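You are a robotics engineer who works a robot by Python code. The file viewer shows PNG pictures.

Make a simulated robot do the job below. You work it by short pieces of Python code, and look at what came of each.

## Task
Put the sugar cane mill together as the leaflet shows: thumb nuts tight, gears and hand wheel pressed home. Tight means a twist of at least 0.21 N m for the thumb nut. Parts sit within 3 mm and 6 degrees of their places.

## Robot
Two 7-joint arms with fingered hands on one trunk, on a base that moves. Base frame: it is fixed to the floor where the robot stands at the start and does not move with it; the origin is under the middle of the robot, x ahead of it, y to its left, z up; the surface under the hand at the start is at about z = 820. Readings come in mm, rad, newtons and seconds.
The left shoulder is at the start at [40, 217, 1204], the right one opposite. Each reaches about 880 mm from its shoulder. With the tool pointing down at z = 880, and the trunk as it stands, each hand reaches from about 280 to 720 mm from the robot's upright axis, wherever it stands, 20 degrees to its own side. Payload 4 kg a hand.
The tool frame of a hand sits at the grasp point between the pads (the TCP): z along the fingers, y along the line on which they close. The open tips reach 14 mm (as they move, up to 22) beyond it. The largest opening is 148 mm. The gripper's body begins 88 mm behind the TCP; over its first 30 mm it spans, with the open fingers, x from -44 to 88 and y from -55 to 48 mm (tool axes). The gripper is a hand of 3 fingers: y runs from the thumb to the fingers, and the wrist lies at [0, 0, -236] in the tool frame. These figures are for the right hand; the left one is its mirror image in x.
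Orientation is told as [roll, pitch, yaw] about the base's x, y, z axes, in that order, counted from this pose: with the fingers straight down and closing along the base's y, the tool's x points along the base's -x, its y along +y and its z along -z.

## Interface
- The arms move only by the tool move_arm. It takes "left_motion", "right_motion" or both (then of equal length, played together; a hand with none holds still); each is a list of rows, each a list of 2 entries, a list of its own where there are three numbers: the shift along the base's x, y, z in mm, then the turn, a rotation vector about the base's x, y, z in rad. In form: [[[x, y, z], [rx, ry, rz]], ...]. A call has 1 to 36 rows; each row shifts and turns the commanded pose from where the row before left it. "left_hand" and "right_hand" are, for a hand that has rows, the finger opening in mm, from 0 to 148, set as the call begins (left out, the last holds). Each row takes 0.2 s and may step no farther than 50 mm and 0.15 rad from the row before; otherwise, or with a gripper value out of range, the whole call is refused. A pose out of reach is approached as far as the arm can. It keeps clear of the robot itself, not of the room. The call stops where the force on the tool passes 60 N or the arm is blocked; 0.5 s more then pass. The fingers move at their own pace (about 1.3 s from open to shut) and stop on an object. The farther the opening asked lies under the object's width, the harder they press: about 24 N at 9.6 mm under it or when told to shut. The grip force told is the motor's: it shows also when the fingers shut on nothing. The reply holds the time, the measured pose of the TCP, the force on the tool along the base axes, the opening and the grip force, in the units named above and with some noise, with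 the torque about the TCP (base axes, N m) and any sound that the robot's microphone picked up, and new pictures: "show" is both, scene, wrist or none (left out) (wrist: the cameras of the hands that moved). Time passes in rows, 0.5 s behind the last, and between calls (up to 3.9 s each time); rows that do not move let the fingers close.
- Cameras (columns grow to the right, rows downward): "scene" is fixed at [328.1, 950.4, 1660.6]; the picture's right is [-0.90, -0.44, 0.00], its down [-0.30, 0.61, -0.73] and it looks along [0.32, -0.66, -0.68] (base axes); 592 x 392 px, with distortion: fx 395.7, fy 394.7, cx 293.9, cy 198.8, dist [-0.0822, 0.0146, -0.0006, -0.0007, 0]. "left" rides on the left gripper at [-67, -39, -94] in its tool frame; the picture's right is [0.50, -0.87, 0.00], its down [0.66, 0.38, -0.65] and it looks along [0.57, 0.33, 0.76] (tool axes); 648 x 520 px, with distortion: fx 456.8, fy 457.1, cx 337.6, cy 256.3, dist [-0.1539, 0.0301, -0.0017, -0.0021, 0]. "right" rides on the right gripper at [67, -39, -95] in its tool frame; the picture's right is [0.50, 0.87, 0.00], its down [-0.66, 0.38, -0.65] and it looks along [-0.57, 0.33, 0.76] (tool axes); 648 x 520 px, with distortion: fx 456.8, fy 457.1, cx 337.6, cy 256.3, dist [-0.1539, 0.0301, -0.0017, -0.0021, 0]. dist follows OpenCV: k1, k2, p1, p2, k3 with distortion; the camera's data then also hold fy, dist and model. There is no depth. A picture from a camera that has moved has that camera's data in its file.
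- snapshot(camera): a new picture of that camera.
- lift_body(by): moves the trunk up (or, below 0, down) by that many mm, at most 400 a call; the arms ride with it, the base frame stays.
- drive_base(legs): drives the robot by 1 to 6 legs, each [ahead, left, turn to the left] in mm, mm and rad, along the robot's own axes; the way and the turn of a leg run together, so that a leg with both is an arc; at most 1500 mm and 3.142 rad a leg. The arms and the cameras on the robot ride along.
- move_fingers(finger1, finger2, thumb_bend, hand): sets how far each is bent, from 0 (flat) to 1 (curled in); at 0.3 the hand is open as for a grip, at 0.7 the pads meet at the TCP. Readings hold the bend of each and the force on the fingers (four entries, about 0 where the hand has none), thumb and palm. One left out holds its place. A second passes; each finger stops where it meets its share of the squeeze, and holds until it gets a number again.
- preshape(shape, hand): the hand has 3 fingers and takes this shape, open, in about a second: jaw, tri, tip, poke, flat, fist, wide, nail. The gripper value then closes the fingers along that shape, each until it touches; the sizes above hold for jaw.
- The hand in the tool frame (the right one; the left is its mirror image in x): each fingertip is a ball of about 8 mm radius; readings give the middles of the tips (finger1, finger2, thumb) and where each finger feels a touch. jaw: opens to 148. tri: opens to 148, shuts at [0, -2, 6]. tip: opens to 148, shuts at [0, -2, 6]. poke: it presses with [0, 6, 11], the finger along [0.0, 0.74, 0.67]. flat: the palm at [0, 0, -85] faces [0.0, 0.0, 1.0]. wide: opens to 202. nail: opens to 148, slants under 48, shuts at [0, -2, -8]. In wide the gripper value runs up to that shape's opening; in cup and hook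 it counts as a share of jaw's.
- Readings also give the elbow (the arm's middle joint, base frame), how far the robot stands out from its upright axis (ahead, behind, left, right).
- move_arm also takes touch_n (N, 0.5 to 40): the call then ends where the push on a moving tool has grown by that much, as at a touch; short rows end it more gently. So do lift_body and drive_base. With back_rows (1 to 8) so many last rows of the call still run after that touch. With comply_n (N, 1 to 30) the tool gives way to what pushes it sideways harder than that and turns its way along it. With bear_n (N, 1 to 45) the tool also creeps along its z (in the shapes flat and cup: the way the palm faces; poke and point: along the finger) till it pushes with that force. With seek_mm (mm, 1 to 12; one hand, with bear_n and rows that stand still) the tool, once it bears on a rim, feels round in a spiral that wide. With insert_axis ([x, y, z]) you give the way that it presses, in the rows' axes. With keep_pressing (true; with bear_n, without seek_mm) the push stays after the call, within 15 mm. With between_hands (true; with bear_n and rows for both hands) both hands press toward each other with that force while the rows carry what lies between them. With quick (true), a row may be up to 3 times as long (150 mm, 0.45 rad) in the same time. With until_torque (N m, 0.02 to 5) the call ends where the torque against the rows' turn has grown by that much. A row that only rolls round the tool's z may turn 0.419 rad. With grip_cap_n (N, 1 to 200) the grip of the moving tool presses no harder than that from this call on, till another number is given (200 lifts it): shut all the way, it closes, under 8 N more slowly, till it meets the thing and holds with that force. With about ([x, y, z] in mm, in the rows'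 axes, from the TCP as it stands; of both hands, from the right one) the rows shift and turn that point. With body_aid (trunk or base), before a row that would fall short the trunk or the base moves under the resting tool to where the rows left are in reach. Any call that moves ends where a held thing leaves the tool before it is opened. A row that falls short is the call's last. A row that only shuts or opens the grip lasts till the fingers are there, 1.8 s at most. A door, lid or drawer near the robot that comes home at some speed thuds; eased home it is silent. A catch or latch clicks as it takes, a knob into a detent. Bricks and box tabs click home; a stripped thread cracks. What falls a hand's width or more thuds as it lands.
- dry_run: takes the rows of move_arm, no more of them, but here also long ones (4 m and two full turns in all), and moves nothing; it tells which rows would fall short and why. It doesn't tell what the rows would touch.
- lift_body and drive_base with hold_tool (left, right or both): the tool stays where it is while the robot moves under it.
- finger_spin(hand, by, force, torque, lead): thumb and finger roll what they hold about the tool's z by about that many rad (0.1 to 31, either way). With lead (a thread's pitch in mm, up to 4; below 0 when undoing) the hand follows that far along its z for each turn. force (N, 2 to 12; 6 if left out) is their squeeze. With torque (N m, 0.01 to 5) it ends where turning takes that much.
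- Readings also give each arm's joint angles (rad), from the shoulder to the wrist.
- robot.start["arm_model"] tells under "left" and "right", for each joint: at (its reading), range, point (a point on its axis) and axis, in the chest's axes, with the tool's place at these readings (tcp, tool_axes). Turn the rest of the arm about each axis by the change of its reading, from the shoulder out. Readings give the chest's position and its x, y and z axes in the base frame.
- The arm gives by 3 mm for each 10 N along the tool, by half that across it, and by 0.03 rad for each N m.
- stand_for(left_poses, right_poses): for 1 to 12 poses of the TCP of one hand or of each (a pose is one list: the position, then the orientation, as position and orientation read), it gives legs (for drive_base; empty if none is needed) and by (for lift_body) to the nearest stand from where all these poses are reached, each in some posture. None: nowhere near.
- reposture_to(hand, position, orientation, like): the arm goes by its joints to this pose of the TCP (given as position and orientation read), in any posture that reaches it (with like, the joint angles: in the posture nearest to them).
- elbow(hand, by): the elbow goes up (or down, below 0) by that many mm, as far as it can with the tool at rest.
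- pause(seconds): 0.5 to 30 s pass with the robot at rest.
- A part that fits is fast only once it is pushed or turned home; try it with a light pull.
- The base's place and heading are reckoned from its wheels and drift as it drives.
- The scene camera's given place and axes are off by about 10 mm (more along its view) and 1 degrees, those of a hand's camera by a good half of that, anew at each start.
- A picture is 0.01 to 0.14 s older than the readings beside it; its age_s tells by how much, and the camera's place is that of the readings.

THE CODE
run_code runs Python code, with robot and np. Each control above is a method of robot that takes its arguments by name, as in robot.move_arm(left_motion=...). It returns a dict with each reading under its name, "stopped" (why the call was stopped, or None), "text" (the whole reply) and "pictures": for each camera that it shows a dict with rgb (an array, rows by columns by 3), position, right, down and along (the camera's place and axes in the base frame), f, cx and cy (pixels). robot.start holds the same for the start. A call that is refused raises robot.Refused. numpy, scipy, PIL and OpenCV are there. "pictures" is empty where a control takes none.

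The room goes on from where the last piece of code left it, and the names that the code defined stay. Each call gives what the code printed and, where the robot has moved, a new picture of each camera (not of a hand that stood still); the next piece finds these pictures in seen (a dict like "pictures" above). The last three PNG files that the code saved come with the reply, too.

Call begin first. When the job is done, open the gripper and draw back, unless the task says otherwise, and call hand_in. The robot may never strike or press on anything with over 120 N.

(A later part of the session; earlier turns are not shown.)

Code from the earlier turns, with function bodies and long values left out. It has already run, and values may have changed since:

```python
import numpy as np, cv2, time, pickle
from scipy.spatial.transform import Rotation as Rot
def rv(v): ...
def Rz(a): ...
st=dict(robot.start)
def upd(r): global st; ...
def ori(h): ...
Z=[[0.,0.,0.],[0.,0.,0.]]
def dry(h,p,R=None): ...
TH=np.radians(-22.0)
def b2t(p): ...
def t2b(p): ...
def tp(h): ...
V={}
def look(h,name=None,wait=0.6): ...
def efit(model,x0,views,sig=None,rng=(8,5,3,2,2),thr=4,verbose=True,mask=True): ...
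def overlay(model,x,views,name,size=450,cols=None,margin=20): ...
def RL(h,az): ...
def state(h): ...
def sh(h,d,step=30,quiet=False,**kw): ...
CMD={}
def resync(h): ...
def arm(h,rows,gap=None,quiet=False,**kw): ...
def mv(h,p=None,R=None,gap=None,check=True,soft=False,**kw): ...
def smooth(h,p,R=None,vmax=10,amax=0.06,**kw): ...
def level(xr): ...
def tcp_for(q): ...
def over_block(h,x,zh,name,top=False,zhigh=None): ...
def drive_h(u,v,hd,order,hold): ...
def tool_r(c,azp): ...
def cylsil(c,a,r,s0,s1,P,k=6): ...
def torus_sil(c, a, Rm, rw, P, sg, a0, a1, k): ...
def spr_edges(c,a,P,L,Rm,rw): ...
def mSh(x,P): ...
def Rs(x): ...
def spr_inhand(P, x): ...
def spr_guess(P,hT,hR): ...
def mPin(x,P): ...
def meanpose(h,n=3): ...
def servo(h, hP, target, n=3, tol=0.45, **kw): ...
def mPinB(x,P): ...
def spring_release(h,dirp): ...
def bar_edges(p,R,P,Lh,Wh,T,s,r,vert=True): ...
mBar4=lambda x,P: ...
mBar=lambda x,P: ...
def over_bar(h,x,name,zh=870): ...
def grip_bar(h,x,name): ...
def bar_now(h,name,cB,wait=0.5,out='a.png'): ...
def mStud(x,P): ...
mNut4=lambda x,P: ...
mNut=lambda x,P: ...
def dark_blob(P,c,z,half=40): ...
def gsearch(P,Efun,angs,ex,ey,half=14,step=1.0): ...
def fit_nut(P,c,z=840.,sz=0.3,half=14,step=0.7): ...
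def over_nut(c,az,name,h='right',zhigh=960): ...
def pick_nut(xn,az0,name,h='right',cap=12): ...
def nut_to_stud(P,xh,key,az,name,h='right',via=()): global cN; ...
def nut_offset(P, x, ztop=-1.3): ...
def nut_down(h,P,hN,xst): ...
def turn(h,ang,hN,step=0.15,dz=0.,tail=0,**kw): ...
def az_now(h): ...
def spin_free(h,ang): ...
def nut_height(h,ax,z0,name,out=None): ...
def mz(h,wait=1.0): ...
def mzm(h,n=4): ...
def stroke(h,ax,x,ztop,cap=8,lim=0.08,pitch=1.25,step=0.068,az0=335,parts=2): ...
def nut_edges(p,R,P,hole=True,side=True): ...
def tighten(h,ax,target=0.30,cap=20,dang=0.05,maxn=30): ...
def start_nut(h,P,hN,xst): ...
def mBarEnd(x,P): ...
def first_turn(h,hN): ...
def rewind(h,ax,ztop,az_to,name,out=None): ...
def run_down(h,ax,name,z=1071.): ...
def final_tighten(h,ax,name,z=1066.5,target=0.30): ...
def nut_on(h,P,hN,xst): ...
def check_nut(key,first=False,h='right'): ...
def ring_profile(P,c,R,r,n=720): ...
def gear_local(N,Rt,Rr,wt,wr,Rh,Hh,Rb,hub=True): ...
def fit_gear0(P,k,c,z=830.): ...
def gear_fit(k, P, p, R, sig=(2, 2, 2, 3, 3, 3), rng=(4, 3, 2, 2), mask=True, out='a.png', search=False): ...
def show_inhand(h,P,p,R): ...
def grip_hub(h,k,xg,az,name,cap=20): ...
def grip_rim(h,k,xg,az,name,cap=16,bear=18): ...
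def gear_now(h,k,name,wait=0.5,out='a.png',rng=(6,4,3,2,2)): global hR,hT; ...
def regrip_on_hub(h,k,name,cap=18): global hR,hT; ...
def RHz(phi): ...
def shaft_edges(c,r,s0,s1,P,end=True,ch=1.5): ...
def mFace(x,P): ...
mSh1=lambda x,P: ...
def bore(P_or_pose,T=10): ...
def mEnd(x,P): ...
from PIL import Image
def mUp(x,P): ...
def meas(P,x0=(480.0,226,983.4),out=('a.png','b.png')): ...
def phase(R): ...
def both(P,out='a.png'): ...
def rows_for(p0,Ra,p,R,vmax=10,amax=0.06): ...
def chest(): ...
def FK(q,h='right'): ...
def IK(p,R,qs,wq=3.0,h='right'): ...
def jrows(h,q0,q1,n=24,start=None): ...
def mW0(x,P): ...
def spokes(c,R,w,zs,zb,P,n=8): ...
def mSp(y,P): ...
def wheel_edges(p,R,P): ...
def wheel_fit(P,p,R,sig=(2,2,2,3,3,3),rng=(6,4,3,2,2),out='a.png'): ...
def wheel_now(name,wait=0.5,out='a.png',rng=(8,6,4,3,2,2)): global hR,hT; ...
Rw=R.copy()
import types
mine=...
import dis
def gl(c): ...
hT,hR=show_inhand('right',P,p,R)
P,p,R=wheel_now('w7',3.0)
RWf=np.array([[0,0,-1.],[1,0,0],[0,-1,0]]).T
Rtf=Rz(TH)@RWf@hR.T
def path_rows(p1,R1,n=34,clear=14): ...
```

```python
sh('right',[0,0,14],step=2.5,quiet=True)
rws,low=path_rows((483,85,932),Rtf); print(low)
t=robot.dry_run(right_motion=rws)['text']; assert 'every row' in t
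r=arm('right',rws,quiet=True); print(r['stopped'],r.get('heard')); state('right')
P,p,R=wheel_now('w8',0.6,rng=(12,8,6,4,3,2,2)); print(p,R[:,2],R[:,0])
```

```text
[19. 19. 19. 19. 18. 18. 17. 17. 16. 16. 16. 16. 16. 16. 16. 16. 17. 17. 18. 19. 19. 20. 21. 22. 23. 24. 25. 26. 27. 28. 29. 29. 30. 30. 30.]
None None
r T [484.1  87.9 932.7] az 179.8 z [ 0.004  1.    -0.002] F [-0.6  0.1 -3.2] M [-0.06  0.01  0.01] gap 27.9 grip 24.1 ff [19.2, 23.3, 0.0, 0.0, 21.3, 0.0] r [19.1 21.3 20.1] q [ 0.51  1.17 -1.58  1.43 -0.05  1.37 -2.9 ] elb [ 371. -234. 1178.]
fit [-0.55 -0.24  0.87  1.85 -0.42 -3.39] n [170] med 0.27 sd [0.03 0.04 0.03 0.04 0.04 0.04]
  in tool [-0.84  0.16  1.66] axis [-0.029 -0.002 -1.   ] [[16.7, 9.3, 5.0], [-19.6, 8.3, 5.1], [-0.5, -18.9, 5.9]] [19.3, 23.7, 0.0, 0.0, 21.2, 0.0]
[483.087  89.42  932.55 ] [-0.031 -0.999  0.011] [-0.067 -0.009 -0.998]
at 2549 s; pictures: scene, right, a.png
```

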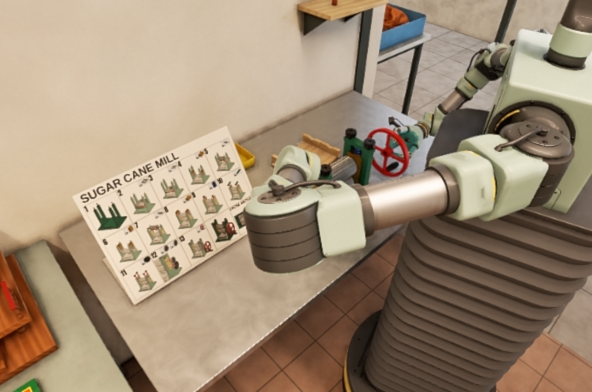

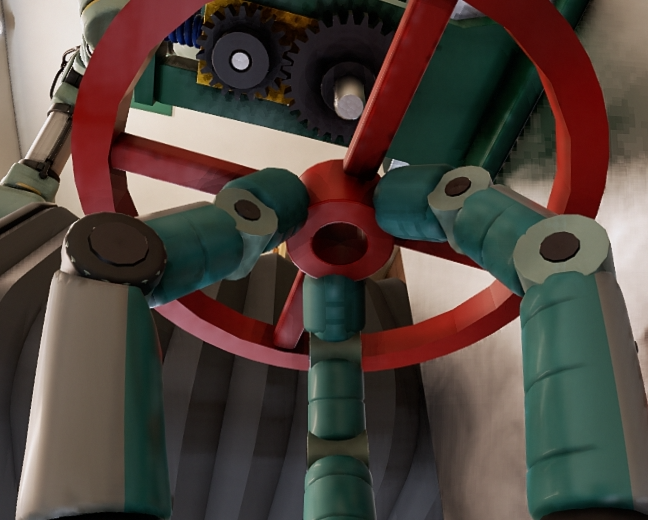

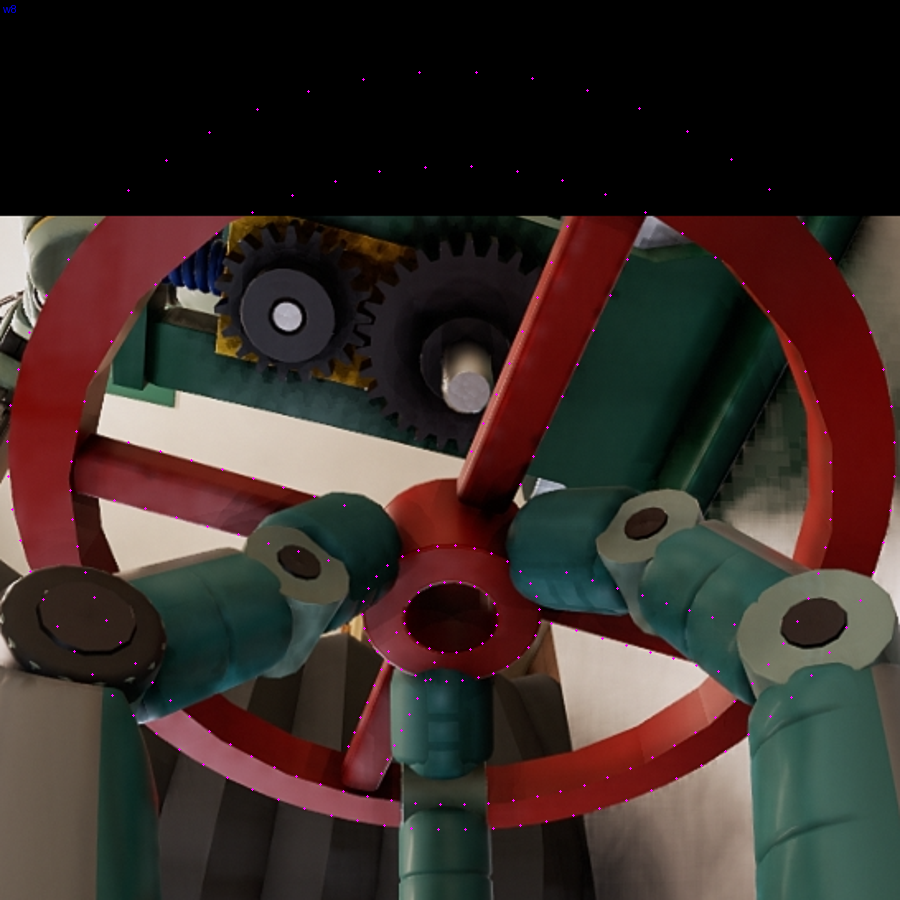

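```python
def mLo(x,P): return shaft_edges(np.array(x[:3]),7.9,1.5,22,P)
def measL(P,x0=(480.3,202,924.6),out='b.png'):
    x=efit(mLo,np.array(x0),[P],sig=(3,0.7,3),rng=(8,5,3,2,2),mask=False)
    if out: overlay(mLo,x,[P],out,600,margin=25)
    return x
xl=measL(P)
def wbore(pm,Rm): return pm+Rm@(hT-22*hR[:,2])
Rtf=Rz(TH)@RWf@hR.T
for v_ in (120,170,205): print(v_,dry('right',t2b(np.array([480.5,v_,925.])),Rtf)['text'][:200])
```

```text
fit [480.43 202.3  924.83] n [33] med 0.26 sd [0.26 0.64 0.11]
120 every row is in reach
right fingertips at the last pose, as now bent (base frame): [[506.0, -72.0, 913.0], [473.0, -60.0, 920.0], [495.0, -69.0, 943.0]]
170 every row is in reach
right fingertips at the last pose, as now bent (base frame): [[525.0, -26.0, 913.0], [492.0, -14.0, 920.0], [514.0, -22.0, 943.0]]
205 every row is in reach
right fingertips at the last pose, as now bent (base frame): [[538.0, 6.0, 913.0], [505.0, 19.0, 920.0], [527.0, 10.0, 943.0]]
at 2549 s; pictures: scene, b.png
```

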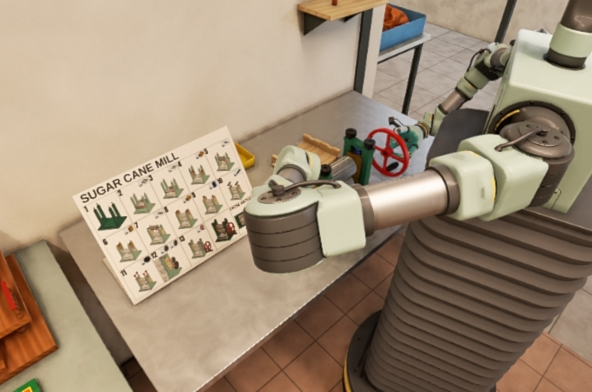

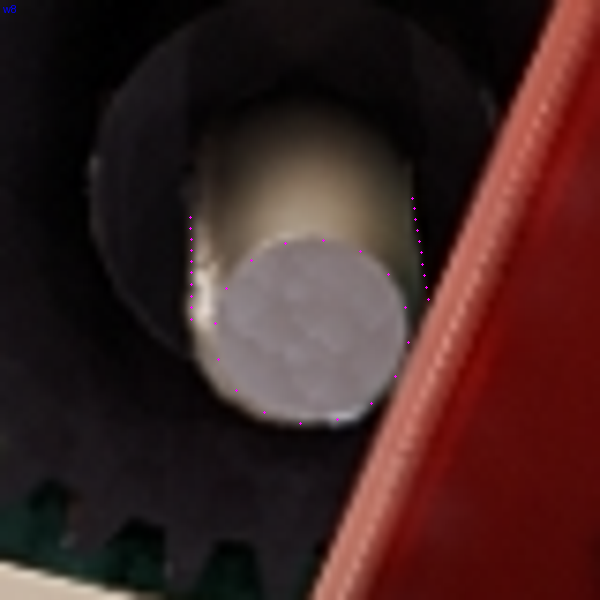

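```python
smooth('right',(481,125,924.8),Rtf,vmax=5,amax=0.02); state('right')
P,p,R=wheel_now('w9',0.6); xl=measL(P); print('wheel',p,R[:,2],R[:,0],'bore',p-22*R[:,2])
```

```text
r T [481.2 127.3 924.4] az -178.5 z [-0.031  0.999  0.013] F [-0.2  0.4 -2.5] M [-0.01 -0.02 -0.01] gap 28.0 grip 24.0 ff [19.8, 24.4, 0.0, 0.1, 21.1, 0.0] r [19.1 21.  18.9] q [ 0.44  1.1  -1.43  1.45 -0.12  1.27 -2.85] elb [ 368. -220. 1154.]
fit [-0.86 -0.15 -0.25  0.22  0.39 -0.63] n [169] med 0.27 sd [0.03 0.04 0.03 0.04 0.04 0.04]
  in tool [-1.64  0.57  1.53] axis [-0.032  0.006 -0.999] [[17.8, 10.6, 5.0], [-19.1, 8.7, 5.0], [1.2, -18.3, 5.4]] [20.6, 24.4, 0.1, 0.1, 20.9, 0.0]
fit [480.41 202.13 924.26] n [34] med 0.43 sd [0.29 0.59 0.11]
wheel [479.37  128.854 924.172] [ 0.001 -1.    -0.012] [-0.016  0.012 -1.   ] bore [479.342 150.852 924.446]
at 2552 s; pictures: scene, right, a.png, b.png
```

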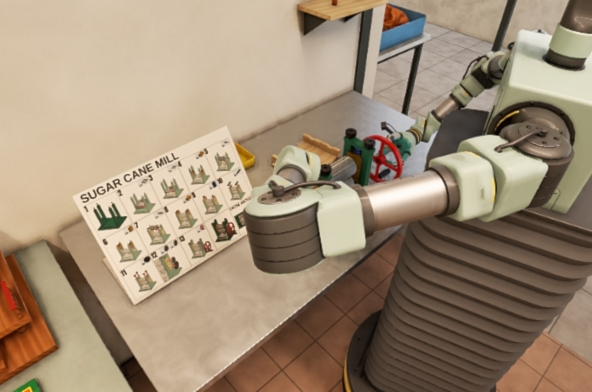

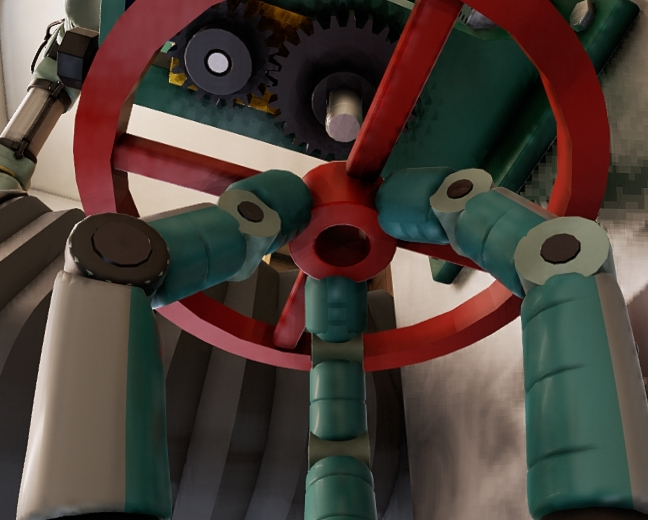

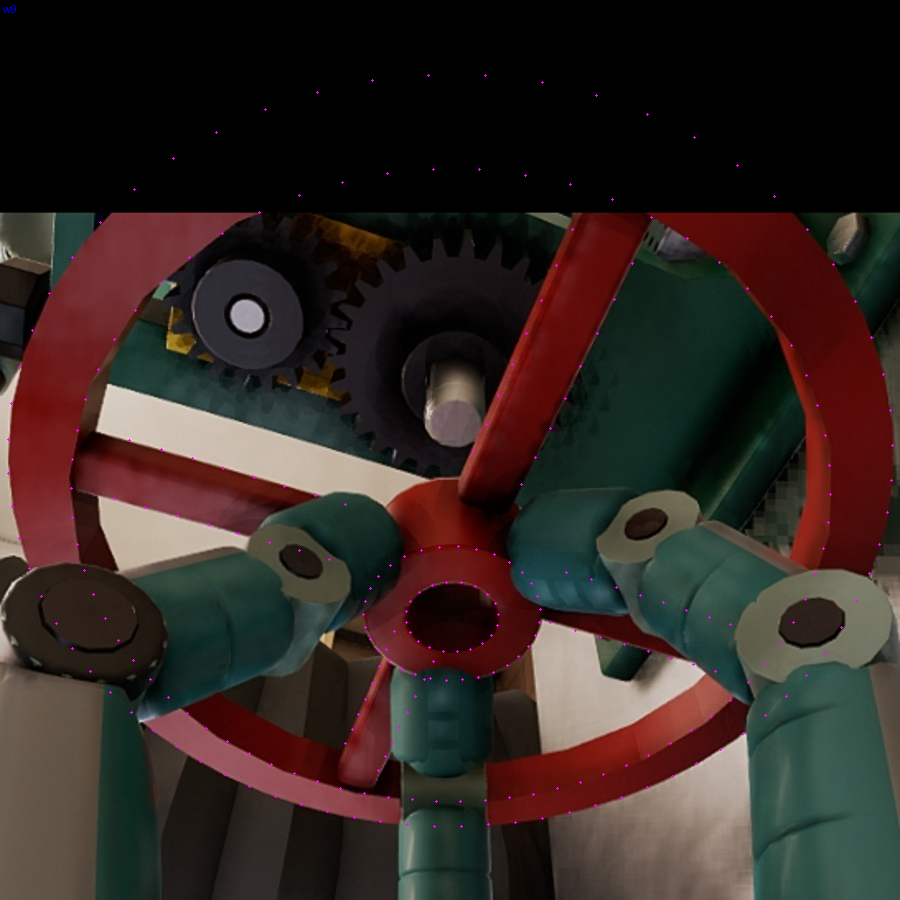

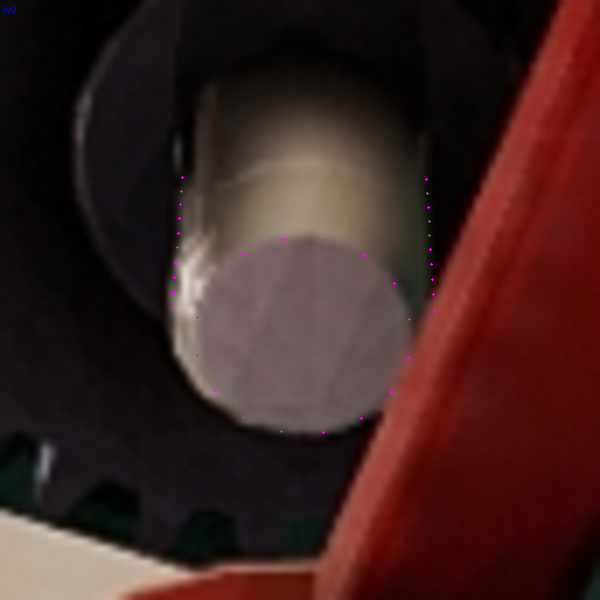

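```python
tgt=np.array([480.4,196.5,924.5])
Rtf=Rz(TH)@RWf@hR.T
pT=tgt-(Rz(-TH)@Rtf)@(hT-22*hR[:,2]); print(pT)
smooth('right',pT+[0,-3,0],Rtf,vmax=4,amax=0.02)
for i in range(2):
    P,p,R=wheel_now('w10',0.5,out='a.png'); pm,Rm=meanpose('right',2); b=wbore(pm,Rm); print('bore',b,R[:,2],R[:,0])
    dd=tgt-b; sh('right',[0.7*dd[0],dd[1]*0.7,0.7*dd[2]],step=1.5,quiet=True)
upd(robot.pause(seconds=0.5)); pm,Rm=meanpose('right',2); print(wbore(pm,Rm)); state('right')
```

```text
[482.167 173.021 924.774]
fit [ 0.22  0.71 -1.28 -0.45  1.21  0.96] n [169] med 0.27 sd [0.03 0.04 0.03 0.04 0.04 0.05]
  in tool [-1.17  1.79  2.24] axis [-0.02   0.025 -0.999] [[16.7, 11.3, 5.0], [-18.8, 10.1, 5.5], [-0.5, -17.6, 4.1]] [19.9, 24.1, 0.0, 0.0, 19.4, 0.0]
bore [481.028 194.984 924.416] [ 0.008 -1.    -0.017] [ 0.016  0.017 -1.   ]
fit [ 0.23 -0.85 -0.25 -0.01  0.19 -0.4 ] n [168] med 0.26 sd [0.04 0.04 0.03 0.04 0.04 0.05]
  in tool [-0.93  2.01  1.39] axis [-0.019  0.028 -0.999] [[16.7, 11.3, 5.0], [-18.8, 10.1, 5.5], [-0.5, -17.8, 4.0]] [19.7, 25.2, 0.1, 0.0, 19.8, 0.0]
bore [480.726 196.998 924.638] [ 0.008 -1.    -0.021] [ 0.009  0.021 -1.   ]
[480.764 196.905 924.638]
r T [482.2 173.6 926. ] az -178.1 z [-0.032  0.999 -0.004] F [ 1.3 -0.6 -3.6] M [-0.03  0.01 -0.01] gap 27.3 grip 24.4 ff [19.6, 25.1, 0.1, 0.0, 18.5, 0.0] r [20.2 20.2 17.8] q [ 0.46  1.04 -1.41  1.52 -0.08  1.1  -2.79] elb [ 373. -210. 1141.]
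at 2562 s; pictures: scene, right, a.png
```

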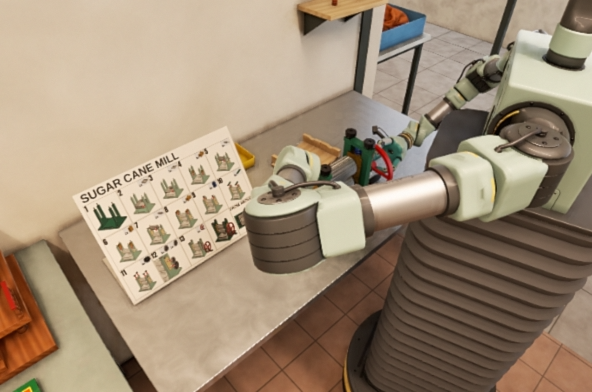

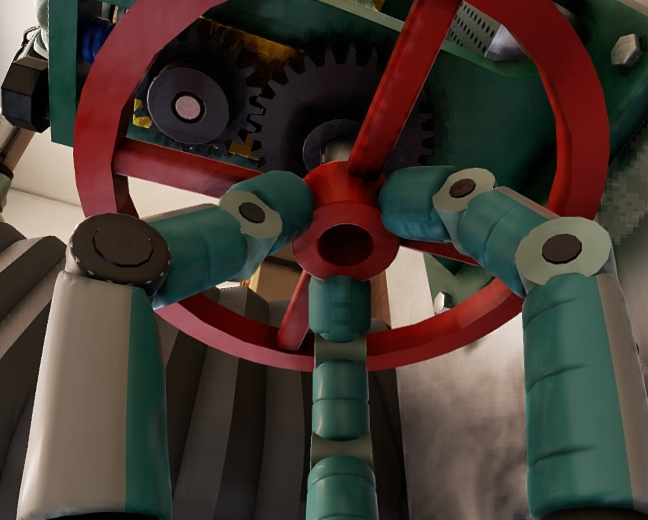

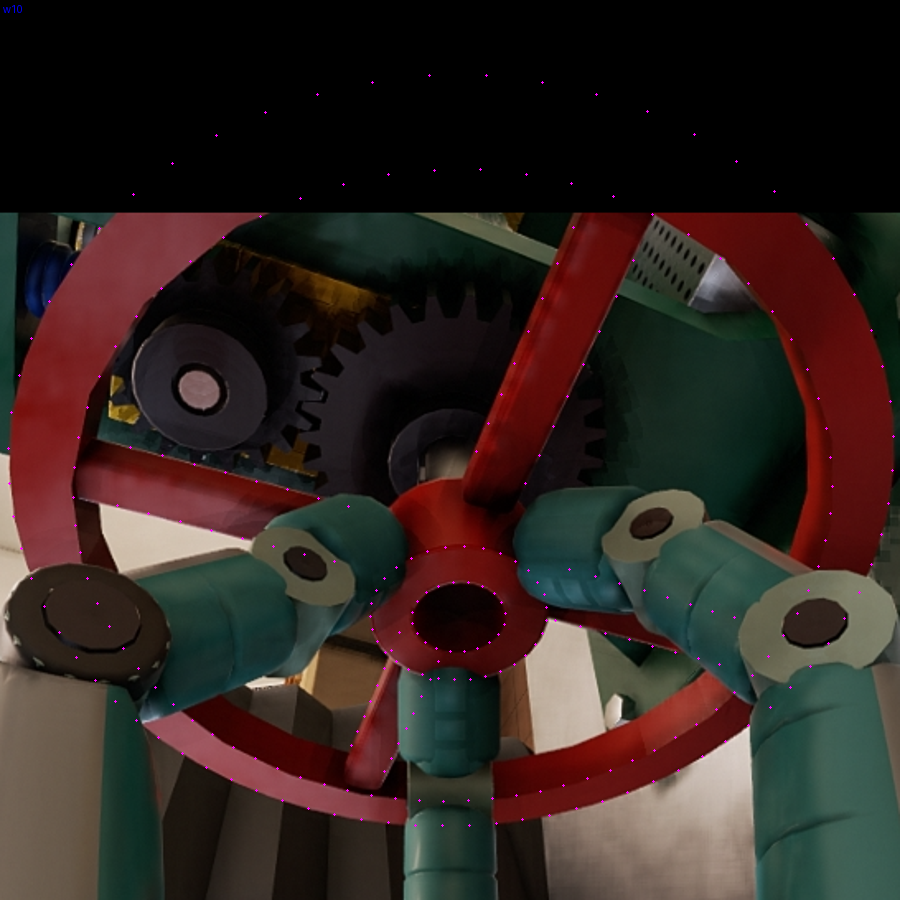

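```python
Rcur=CMD['right'][1]; pcur=b2t(CMD['right'][0])
w_=np.cross(R[:,2],[0,-1.,0]); print(np.degrees(w_))
off=(Rz(-TH)@Rcur)@(hT-22*hR[:,2])
pn=pcur+off-rv(w_)@off+[-0.25,0,0]
mv('right',pn,Rz(TH)@rv(w_)@Rz(-TH)@Rcur,step=1,ang=0.008)
r=sh('right',[0,14,0],step=0.8,touch_n=5); print(r.get('heard'))
P,p,R=wheel_now('w11',0.5); pm,Rm=meanpose('right',2); print('bore',wbore(pm,Rm),R[:,2],R[:,0]); state('right')
```

```text
[-1.179 -0.    -0.44 ]
r T [481.1 184.  926. ] az -178.3 z [-0.025  1.    -0.016] F [ 1.  -0.3 -2.8] M [-0.04 -0.01  0.01] gap 26.4 grip 24.2 ff [19.2, 25.0, 0.0, 0.0, 17.5, 0.0] r [20.2 20.2 17.7] q [ 0.46  1.04 -1.4   1.55 -0.05  1.02 -2.77] elb [ 375. -206. 1139.]
    {'right_touch': [[11.5, 10.7, 4.9], [-14.8, 7.3, 5.1], [-1.4, -12.9, 4.3]], 'stops so far': 1}
None
fit [ 0.59  1.71  0.5  -0.22 -1.21  0.18] n [178] med 0.27 sd [0.03 0.04 0.03 0.04 0.04 0.05]
  in tool [-0.4   1.37  3.08] axis [-0.019  0.007 -1.   ] [[16.7, 11.3, 5.0], [-18.2, 8.7, 5.1], [-0.1, -17.7, 4.9]] [19.2, 24.9, 0.0, 0.0, 17.6, 0.0]
bore [480.22  209.033 924.3  ] [ 0.004 -1.     0.012] [ 0.009 -0.012 -1.   ]
r T [481.1 184.  925.9] az -178.3 z [-0.025  1.    -0.016] F [-0.1  0.5 -3.2] M [-0.02  0.    0.03] gap 26.4 grip 23.5 ff [19.2, 24.9, 0.0, 0.0, 17.5, 0.1] r [20.2 20.2 17.7] q [ 0.46  1.04 -1.4   1.55 -0.05  1.02 -2.77] elb [ 375. -206. 1139.]
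at 2569 s; pictures: scene, right, a.png
```

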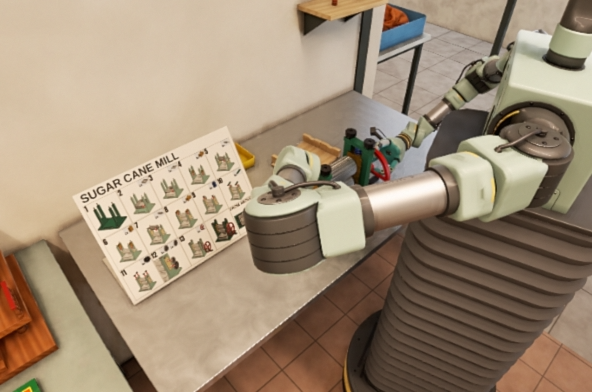

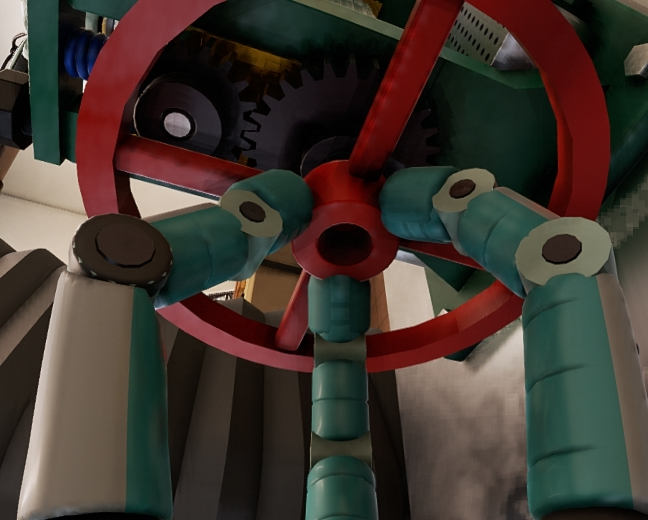

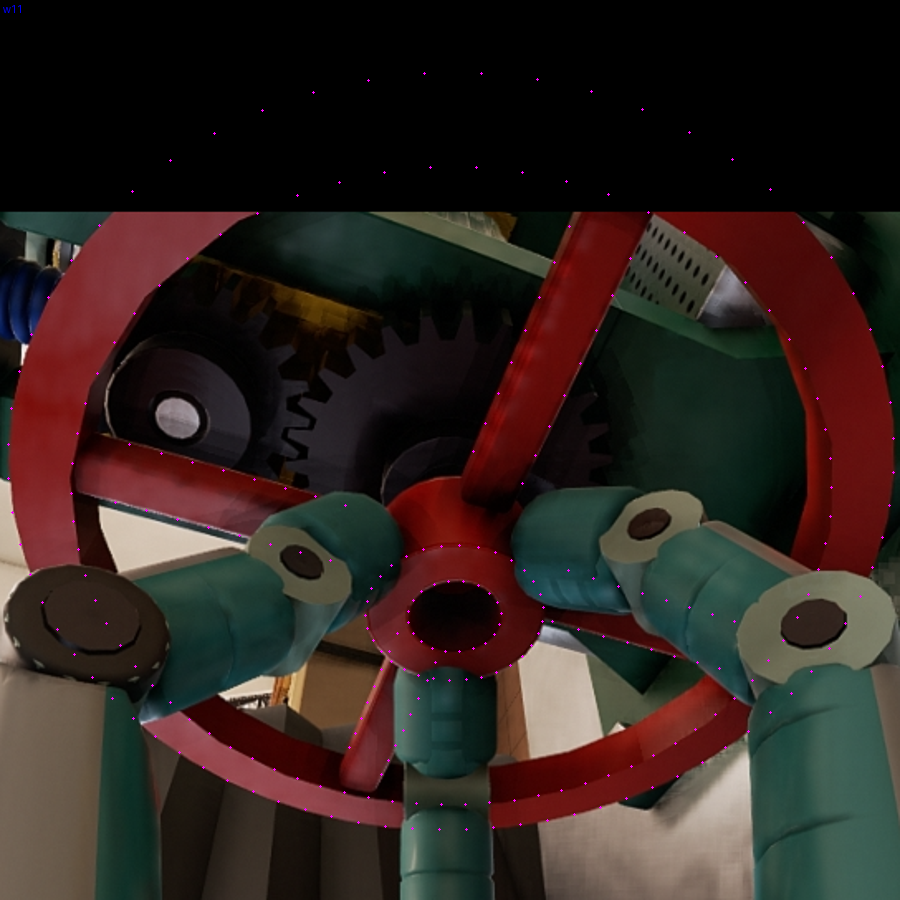

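```python
r=sh('right',[0,23,0],step=0.9,touch_n=8); print('heard',r.get('heard'))
P,p,R=wheel_now('w12',0.5); pm,Rm=meanpose('right',2); print('bore',wbore(pm,Rm),R[:,2],R[:,0]); state('right')
```

```text
r T [481.6 199.8 926.3] az -178.5 z [-0.021  1.    -0.016] F [-0.1 -2.7 -2.9] M [ 0.   -0.03 -0.06] gap 27.1 grip 24.3 ff [19.4, 26.0, 0.1, 0.0, 19.0, 0.0] r [20.2 22.8 17.6] q [ 0.46  1.01 -1.39  1.57 -0.04  0.98 -2.75] elb [ 380. -199. 1133.]
    {'right_touch': [[11.8, 9.7, 4.8], [-15.0, 7.8, 4.7], [-1.2, -13.2, 4.4]], 'heard': 'snap', 'stops so far': 1, 'stopped in row 24 (right hand)': "the force on the tool changed by as much as was asked; the commanded pose now lies on the row's line, as far along as the tool got"}
heard snap
fit [-1.05 -1.39 -0.02  0.19  0.65 -0.97] n [164] med 0.3 sd [0.04 0.04 0.03 0.04 0.04 0.05]
  in tool [-1.45  1.6   1.71] axis [-0.021  0.019 -1.   ] [[16.7, 11.3, 5.0], [-19.4, 10.0, 4.6], [0.0, -17.6, 4.2]] [19.1, 25.4, 0.0, 0.0, 20.1, 0.0]
bore [479.908 223.352 924.805] [-0.003 -1.    -0.002] [-0.006  0.002 -1.   ]
r T [481.7 199.7 926.1] az -178.5 z [-0.021  1.    -0.013] F [-0.5 -3.1 -1.4] M [ 0.04  0.03 -0.08] gap 27.3 grip 23.7 ff [19.1, 25.2, 0.1, 0.1, 20.6, 0.0] r [20.2 21.8 17.6] q [ 0.46  1.01 -1.39  1.57 -0.04  0.98 -2.75] elb [ 376. -196. 1130.]
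at 2576 s; pictures: scene, right, a.png
```

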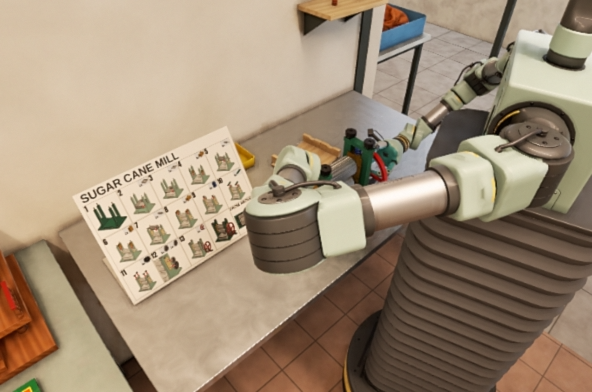

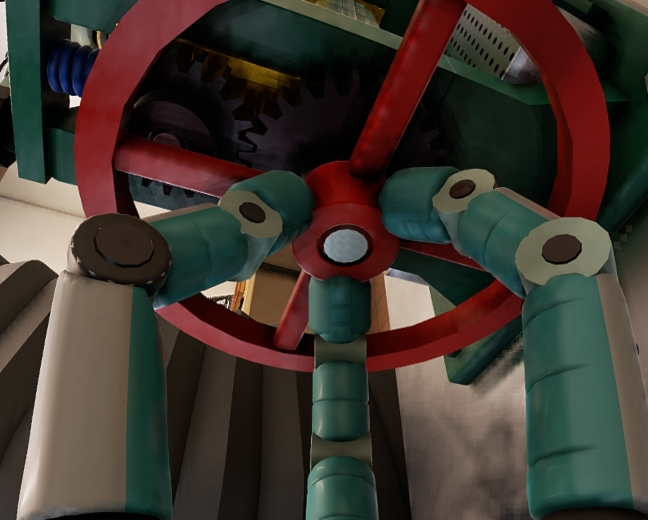

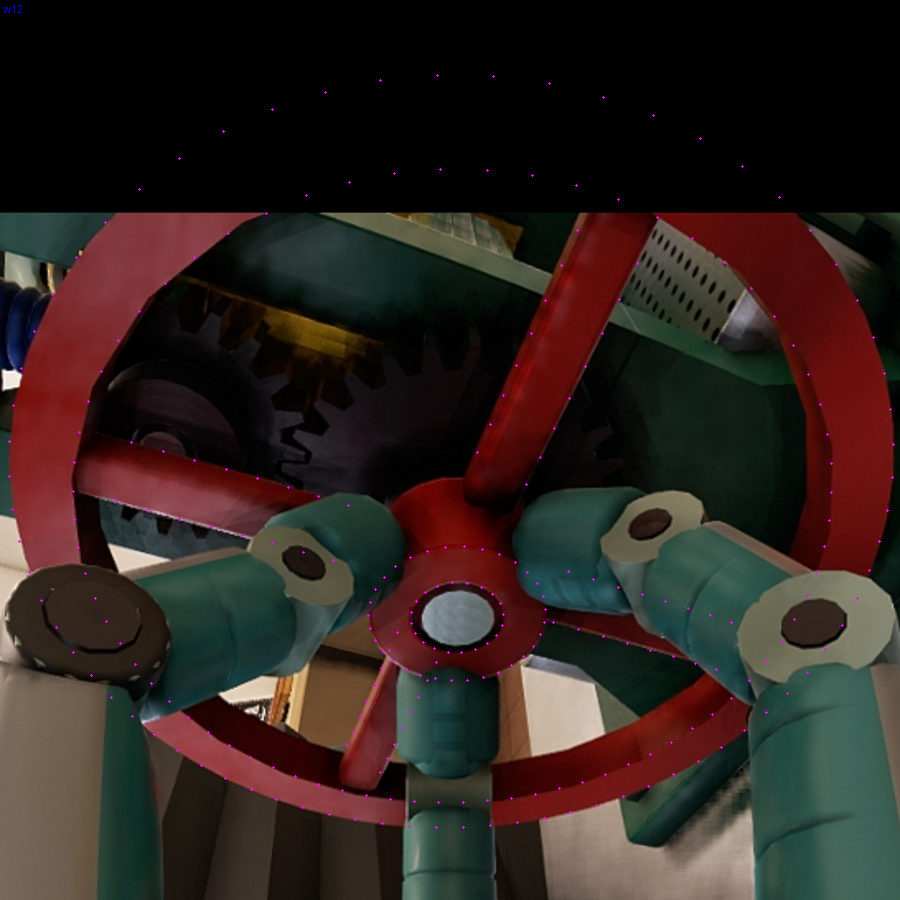

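```python
for f_ in (12,22):
    r=arm('right',[Z]*8,bear_n=f_,quiet=True); state('right'); print(f_,'heard',r.get('heard'),r['stopped'])
resync('right')
for i in range(14):
    r=sh('right',[0,-1.5,0],step=0.75,quiet=True); r2=upd(robot.pause(seconds=0.5))
    F=Rz(-TH)@np.array(st['right_force']); print(i,tp('right').round(1),F.round(1),r.get('heard'),r['stopped'])
    if F[1]>4 or r['stopped']: break
P,p,R=wheel_now('w13',0); print(p,R[:,2])
```

```text
r T [481.9 199.8 926.1] az -178.3 z [-0.023  1.    -0.018] F [ -1.3 -11.5   1.9] M [ 0.2   0.03 -0.09] gap 27.2 grip 23.6 ff [19.2, 26.0, 0.0, 0.0, 29.0, 0.0] r [20.2 21.8 17.9] q [ 0.46  1.01 -1.39  1.57 -0.04  0.97 -2.74] elb [ 379. -200. 1132.]
12 heard None None
r T [481.5 201.8 926.5] az -178.1 z [-0.025  0.999 -0.019] F [ -0.8 -22.7   2.8] M [ 0.23 -0.01  0.08] gap 28.9 grip 23.9 ff [20.7, 30.9, 0.0, 0.1, 32.4, 0.0] r [19.4 21.8 17.9] q [ 0.47  1.01 -1.39  1.57 -0.05  0.96 -2.73] elb [ 380. -196. 1133.]
22 heard None None
0 [481.6 201.7 926.5] [ -2.1 -19.1   2.1] None None
1 [481.7 201.8 926.5] [ -1.3 -17.4   2.2] None None
2 [481.7 201.7 926.5] [ -0.6 -13.5   1.5] None None
3 [481.6 201.6 926.6] [ 0.7 -9.8 -1.2] None None
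4 [481.5 201.6 926.5] [ 0.9 -7.3  0.5] None None
5 [481.4 201.6 926.5] [ 1.  -4.5 -0.4] None None
6 [481.2 201.5 926.4] [ 1.5 -1.8 -0.7] None None
7 [480.3 199.9 925.7] [ 2.8 -0.2 -0.3] None None
8 [480.8 199.7 925.5] [ 2.5  3.5 -2.2] None None
9 [480.9 199.5 925.3] [ 1.1  4.6 -1.8] None None
fit [0.   0.25 0.39 0.42 0.55 0.83] n [168] med 0.28 sd [0.03 0.04 0.03 0.04 0.04 0.05]
  in tool [-1.51  1.21  1.95] axis [-0.026  0.029 -0.999] [[16.9, 9.6, 5.0], [-19.4, 10.0, 4.6], [-0.3, -17.9, 4.2]] [20.3, 22.9, 0.0, 0.0, 21.0, 0.0]
[479.12  201.384 924.332] [-0.006 -1.     0.   ]
at 2591 s; pictures: scene, a.png
```

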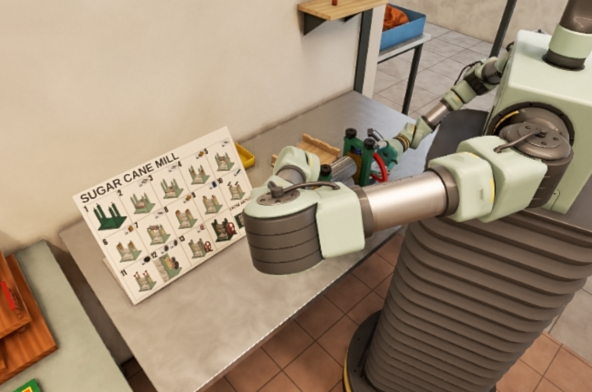

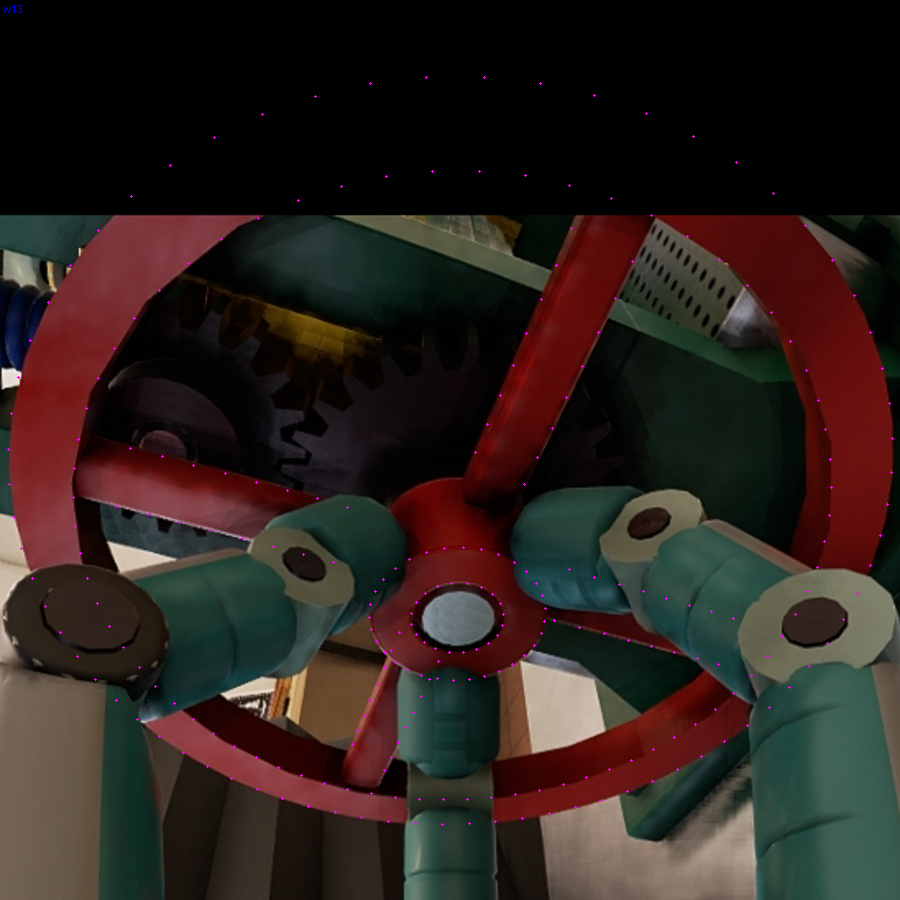

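```python
sh('right',[0,2.5,0],step=0.8,quiet=True)
r=arm('right',[Z]*4,gap=48,quiet=True); print(r.get('heard')); resync('right')
r=sh('right',[0,-40,0],step=4,touch_n=5)
assert not r['stopped']
r=sh('right',[0,-60,0],step=6,touch_n=5)
arm('right',[Z]*4,gap=110,quiet=True)
P=look('right','fin1',0.8)
pW,RW_=wheel_fit(P,np.array([480,201.5,924.6]),RWf,sig=(2,3,2,3,3,3),rng=(8,6,4,3,2,2)); print(pW,RW_[:,2],RW_[:,0])
```

```text
None
r T [480.1 159.1 925.3] az -178.0 z [-0.026  0.999 -0.024] F [-0.5  0.6  0.2] M [ 0.02 -0.02  0.01] gap 47.3 grip 0.0 ff [0.1, 0.0, 0.0, 0.0, 0.0, 0.0] r [31.6 31.2 32.2] q [ 0.42  1.08 -1.37  1.53 -0.1   1.09 -2.77] elb [ 369. -218. 1146.]
    {'stops so far': 1}
r T [480.  100.3 925. ] az -178.0 z [-0.026  0.999 -0.024] F [-0.   0.9  0.3] M [ 0.02 -0.01 -0.01] gap 47.3 grip 0.0 ff [0.0, 0.1, 0.1, 0.1, 0.0, 0.0] r [31.6 31.2 32.2] q [ 0.37  1.14 -1.35  1.44 -0.18  1.29 -2.83] elb [ 354. -232. 1161.]
    {'stops so far': 1}
fit [-0.57 -0.03 -0.42  0.43 -0.05  0.57] n [196] med 0.25 sd [0.06 0.11 0.05 0.08 0.09 0.07]
[479.43  201.471 924.182] [-0.007 -1.     0.001] [ 0.01  -0.001 -1.   ]
at 2603 s; pictures: scene, right, a.png
```

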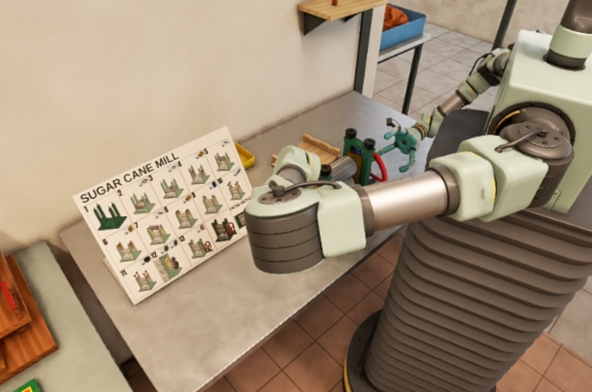

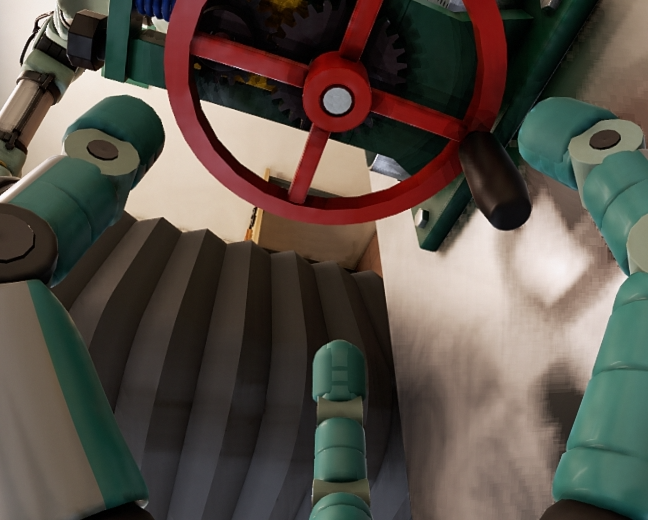

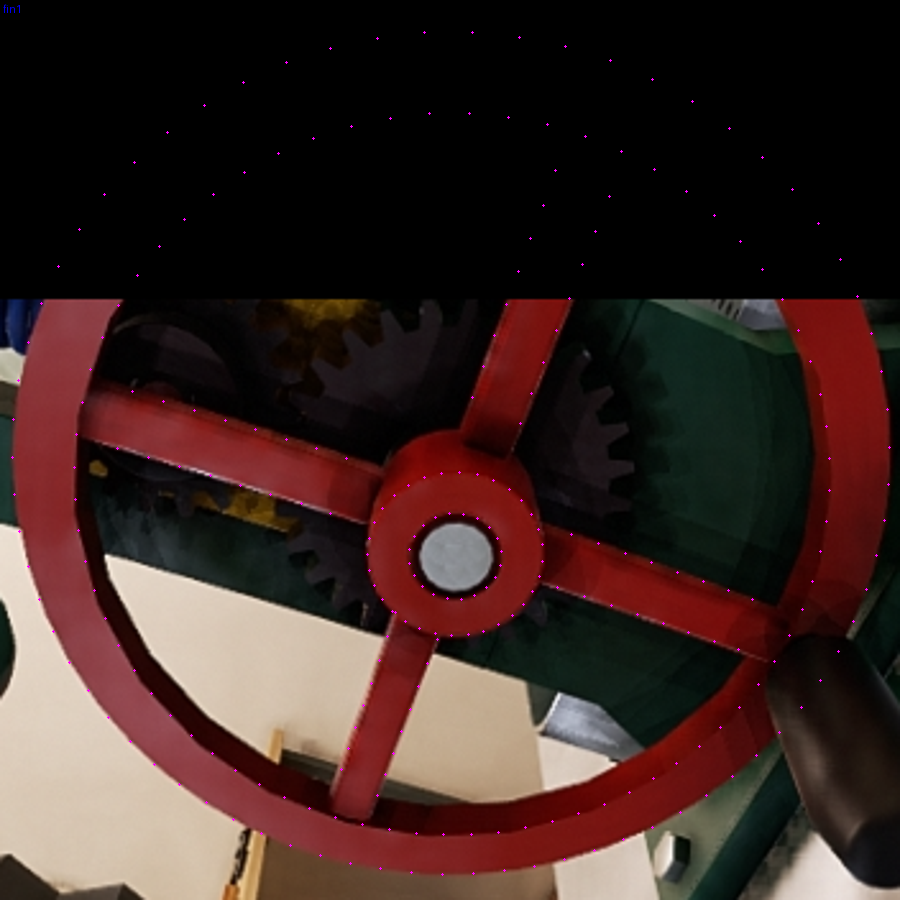

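```python
arm('right',[Z]*4,gap=70,quiet=True)
smooth('right',(485,60,965),vmax=10)
smooth('right',(520,-30,1020),RL('right',270),vmax=12,amax=0.09); state('right')
smooth('right',(500,-30,1060),RL('right',180),vmax=12,amax=0.1)
smooth('right',(480,20,1080),RL('right',95),vmax=12,amax=0.1,gap=140); state('right')
Pa=look('right','fin2',0.6)
smooth('left',(400,620,1060),RL('left',-75),vmax=14,amax=0.1,gap=140); state('left')
Pb=look('left','fin3',0.6)
print([k for k in V if 'leaf' in k.lower() or k.lower().startswith('lf')], list(V)[:40])
```

```text
r T [ 519.6  -29.7 1020.1] az -90.1 z [ 0.     0.007 -1.   ] F [-0.1  0.1 -0.3] M [0.   0.   0.02] gap 69.8 grip 0.1 ff [0.0, 0.0, 0.0, 0.0, 0.0, 0.0] r [43.2 43.  43.5] q [ 1.07  1.44 -1.29  2.22 -2.28  1.72 -2.01] elb [ 372. -269. 1300.]
r T [ 479.    19.9 1079. ] az 94.9 z [-0.004 -0.    -1.   ] F [-0.2 -0.2 -0.1] M [ 0.03 -0.01 -0.02] gap 140.4 grip 0.0 ff [0.0, 0.0, 0.0, 0.0, 0.1, 0.0] r [78.1 77.8 78.1] q [ 1.02  1.32 -1.    2.42 -2.34  2.09  1.13] elb [ 401. -250. 1286.]
l T [ 400.4  620.1 1060.6] az -75.4 z [-0.003  0.003 -1.   ] F [0.  0.2 0.2] M [ 0.01  0.03 -0.03] gap 141.0 grip 0.1 ff [0.0, 0.1, 0.1, 0.1, 0.0, 0.0] r [77.8 77.8 78.2] q [ 1.74  0.89 -1.9   2.03 -2.05  1.61  1.08] elb [ 181.  786. 1363.]
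[] ['f0', 'f1', 'f2', 'f3', 'l0', 'l1', 'l2', 'l3', 'l4', 'l5', 't0', 't1', 'f4', 'f5', 'f6', 't2', 't3', 't4', 't5', 't6', 't7', 't9', 'v22', 't11', 't12', 't13', 'r0', 'r1', 'r2', 's0', 's1', 's2', 's3', 's4', 's5', 's6', 's7', 's8', 's9', 's10']
at 2627 s; pictures: scene, right, left
```

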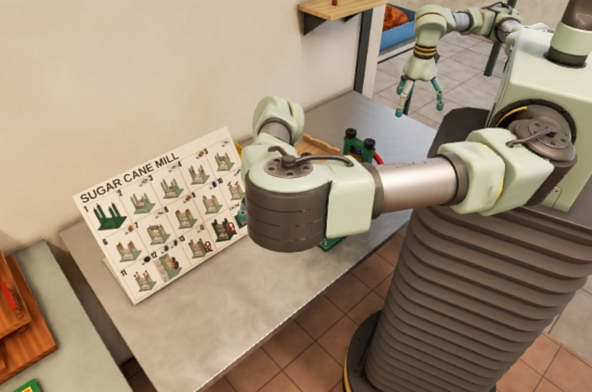

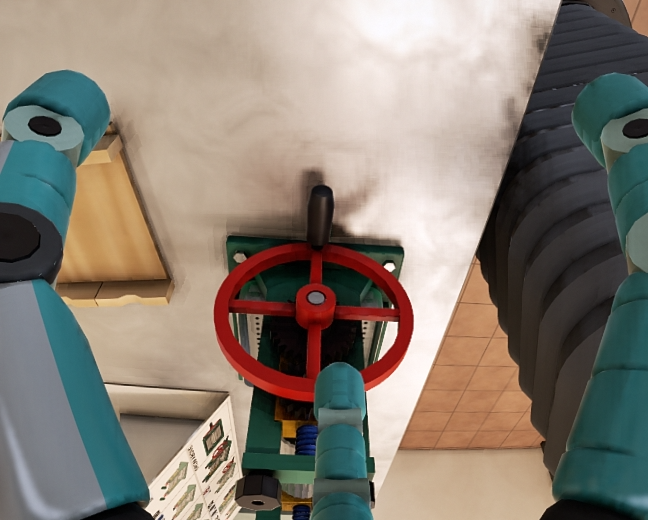

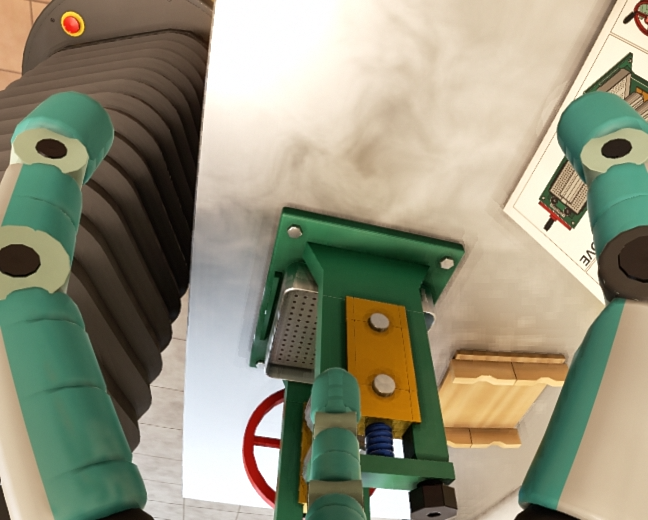

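```python
smooth('left',(440,590,1010),RL('left',10),vmax=12,amax=0.1); state('left')
Pc=look('left','fin4',0.6)
Image.fromarray(Pc['rgb'][::-1,::-1]).resize((1296,1040),Image.BICUBIC).save('a.png')
```

```text
l T [ 439.   588.7 1012.9] az 9.8 z [-0.005 -0.002 -1.   ] F [ 0.8 -0.1  1.1] M [ 0.02 -0.01  0.02] gap 141.0 grip 0.1 ff [0.0, 0.1, 0.0, 0.0, 0.0, 0.0] r [77.8 77.8 78.2] q [ 1.49  0.77 -1.7   1.9  -2.2   1.7   2.55] elb [ 226.  763. 1298.]
at 2632 s; pictures: scene, left, a.png
```

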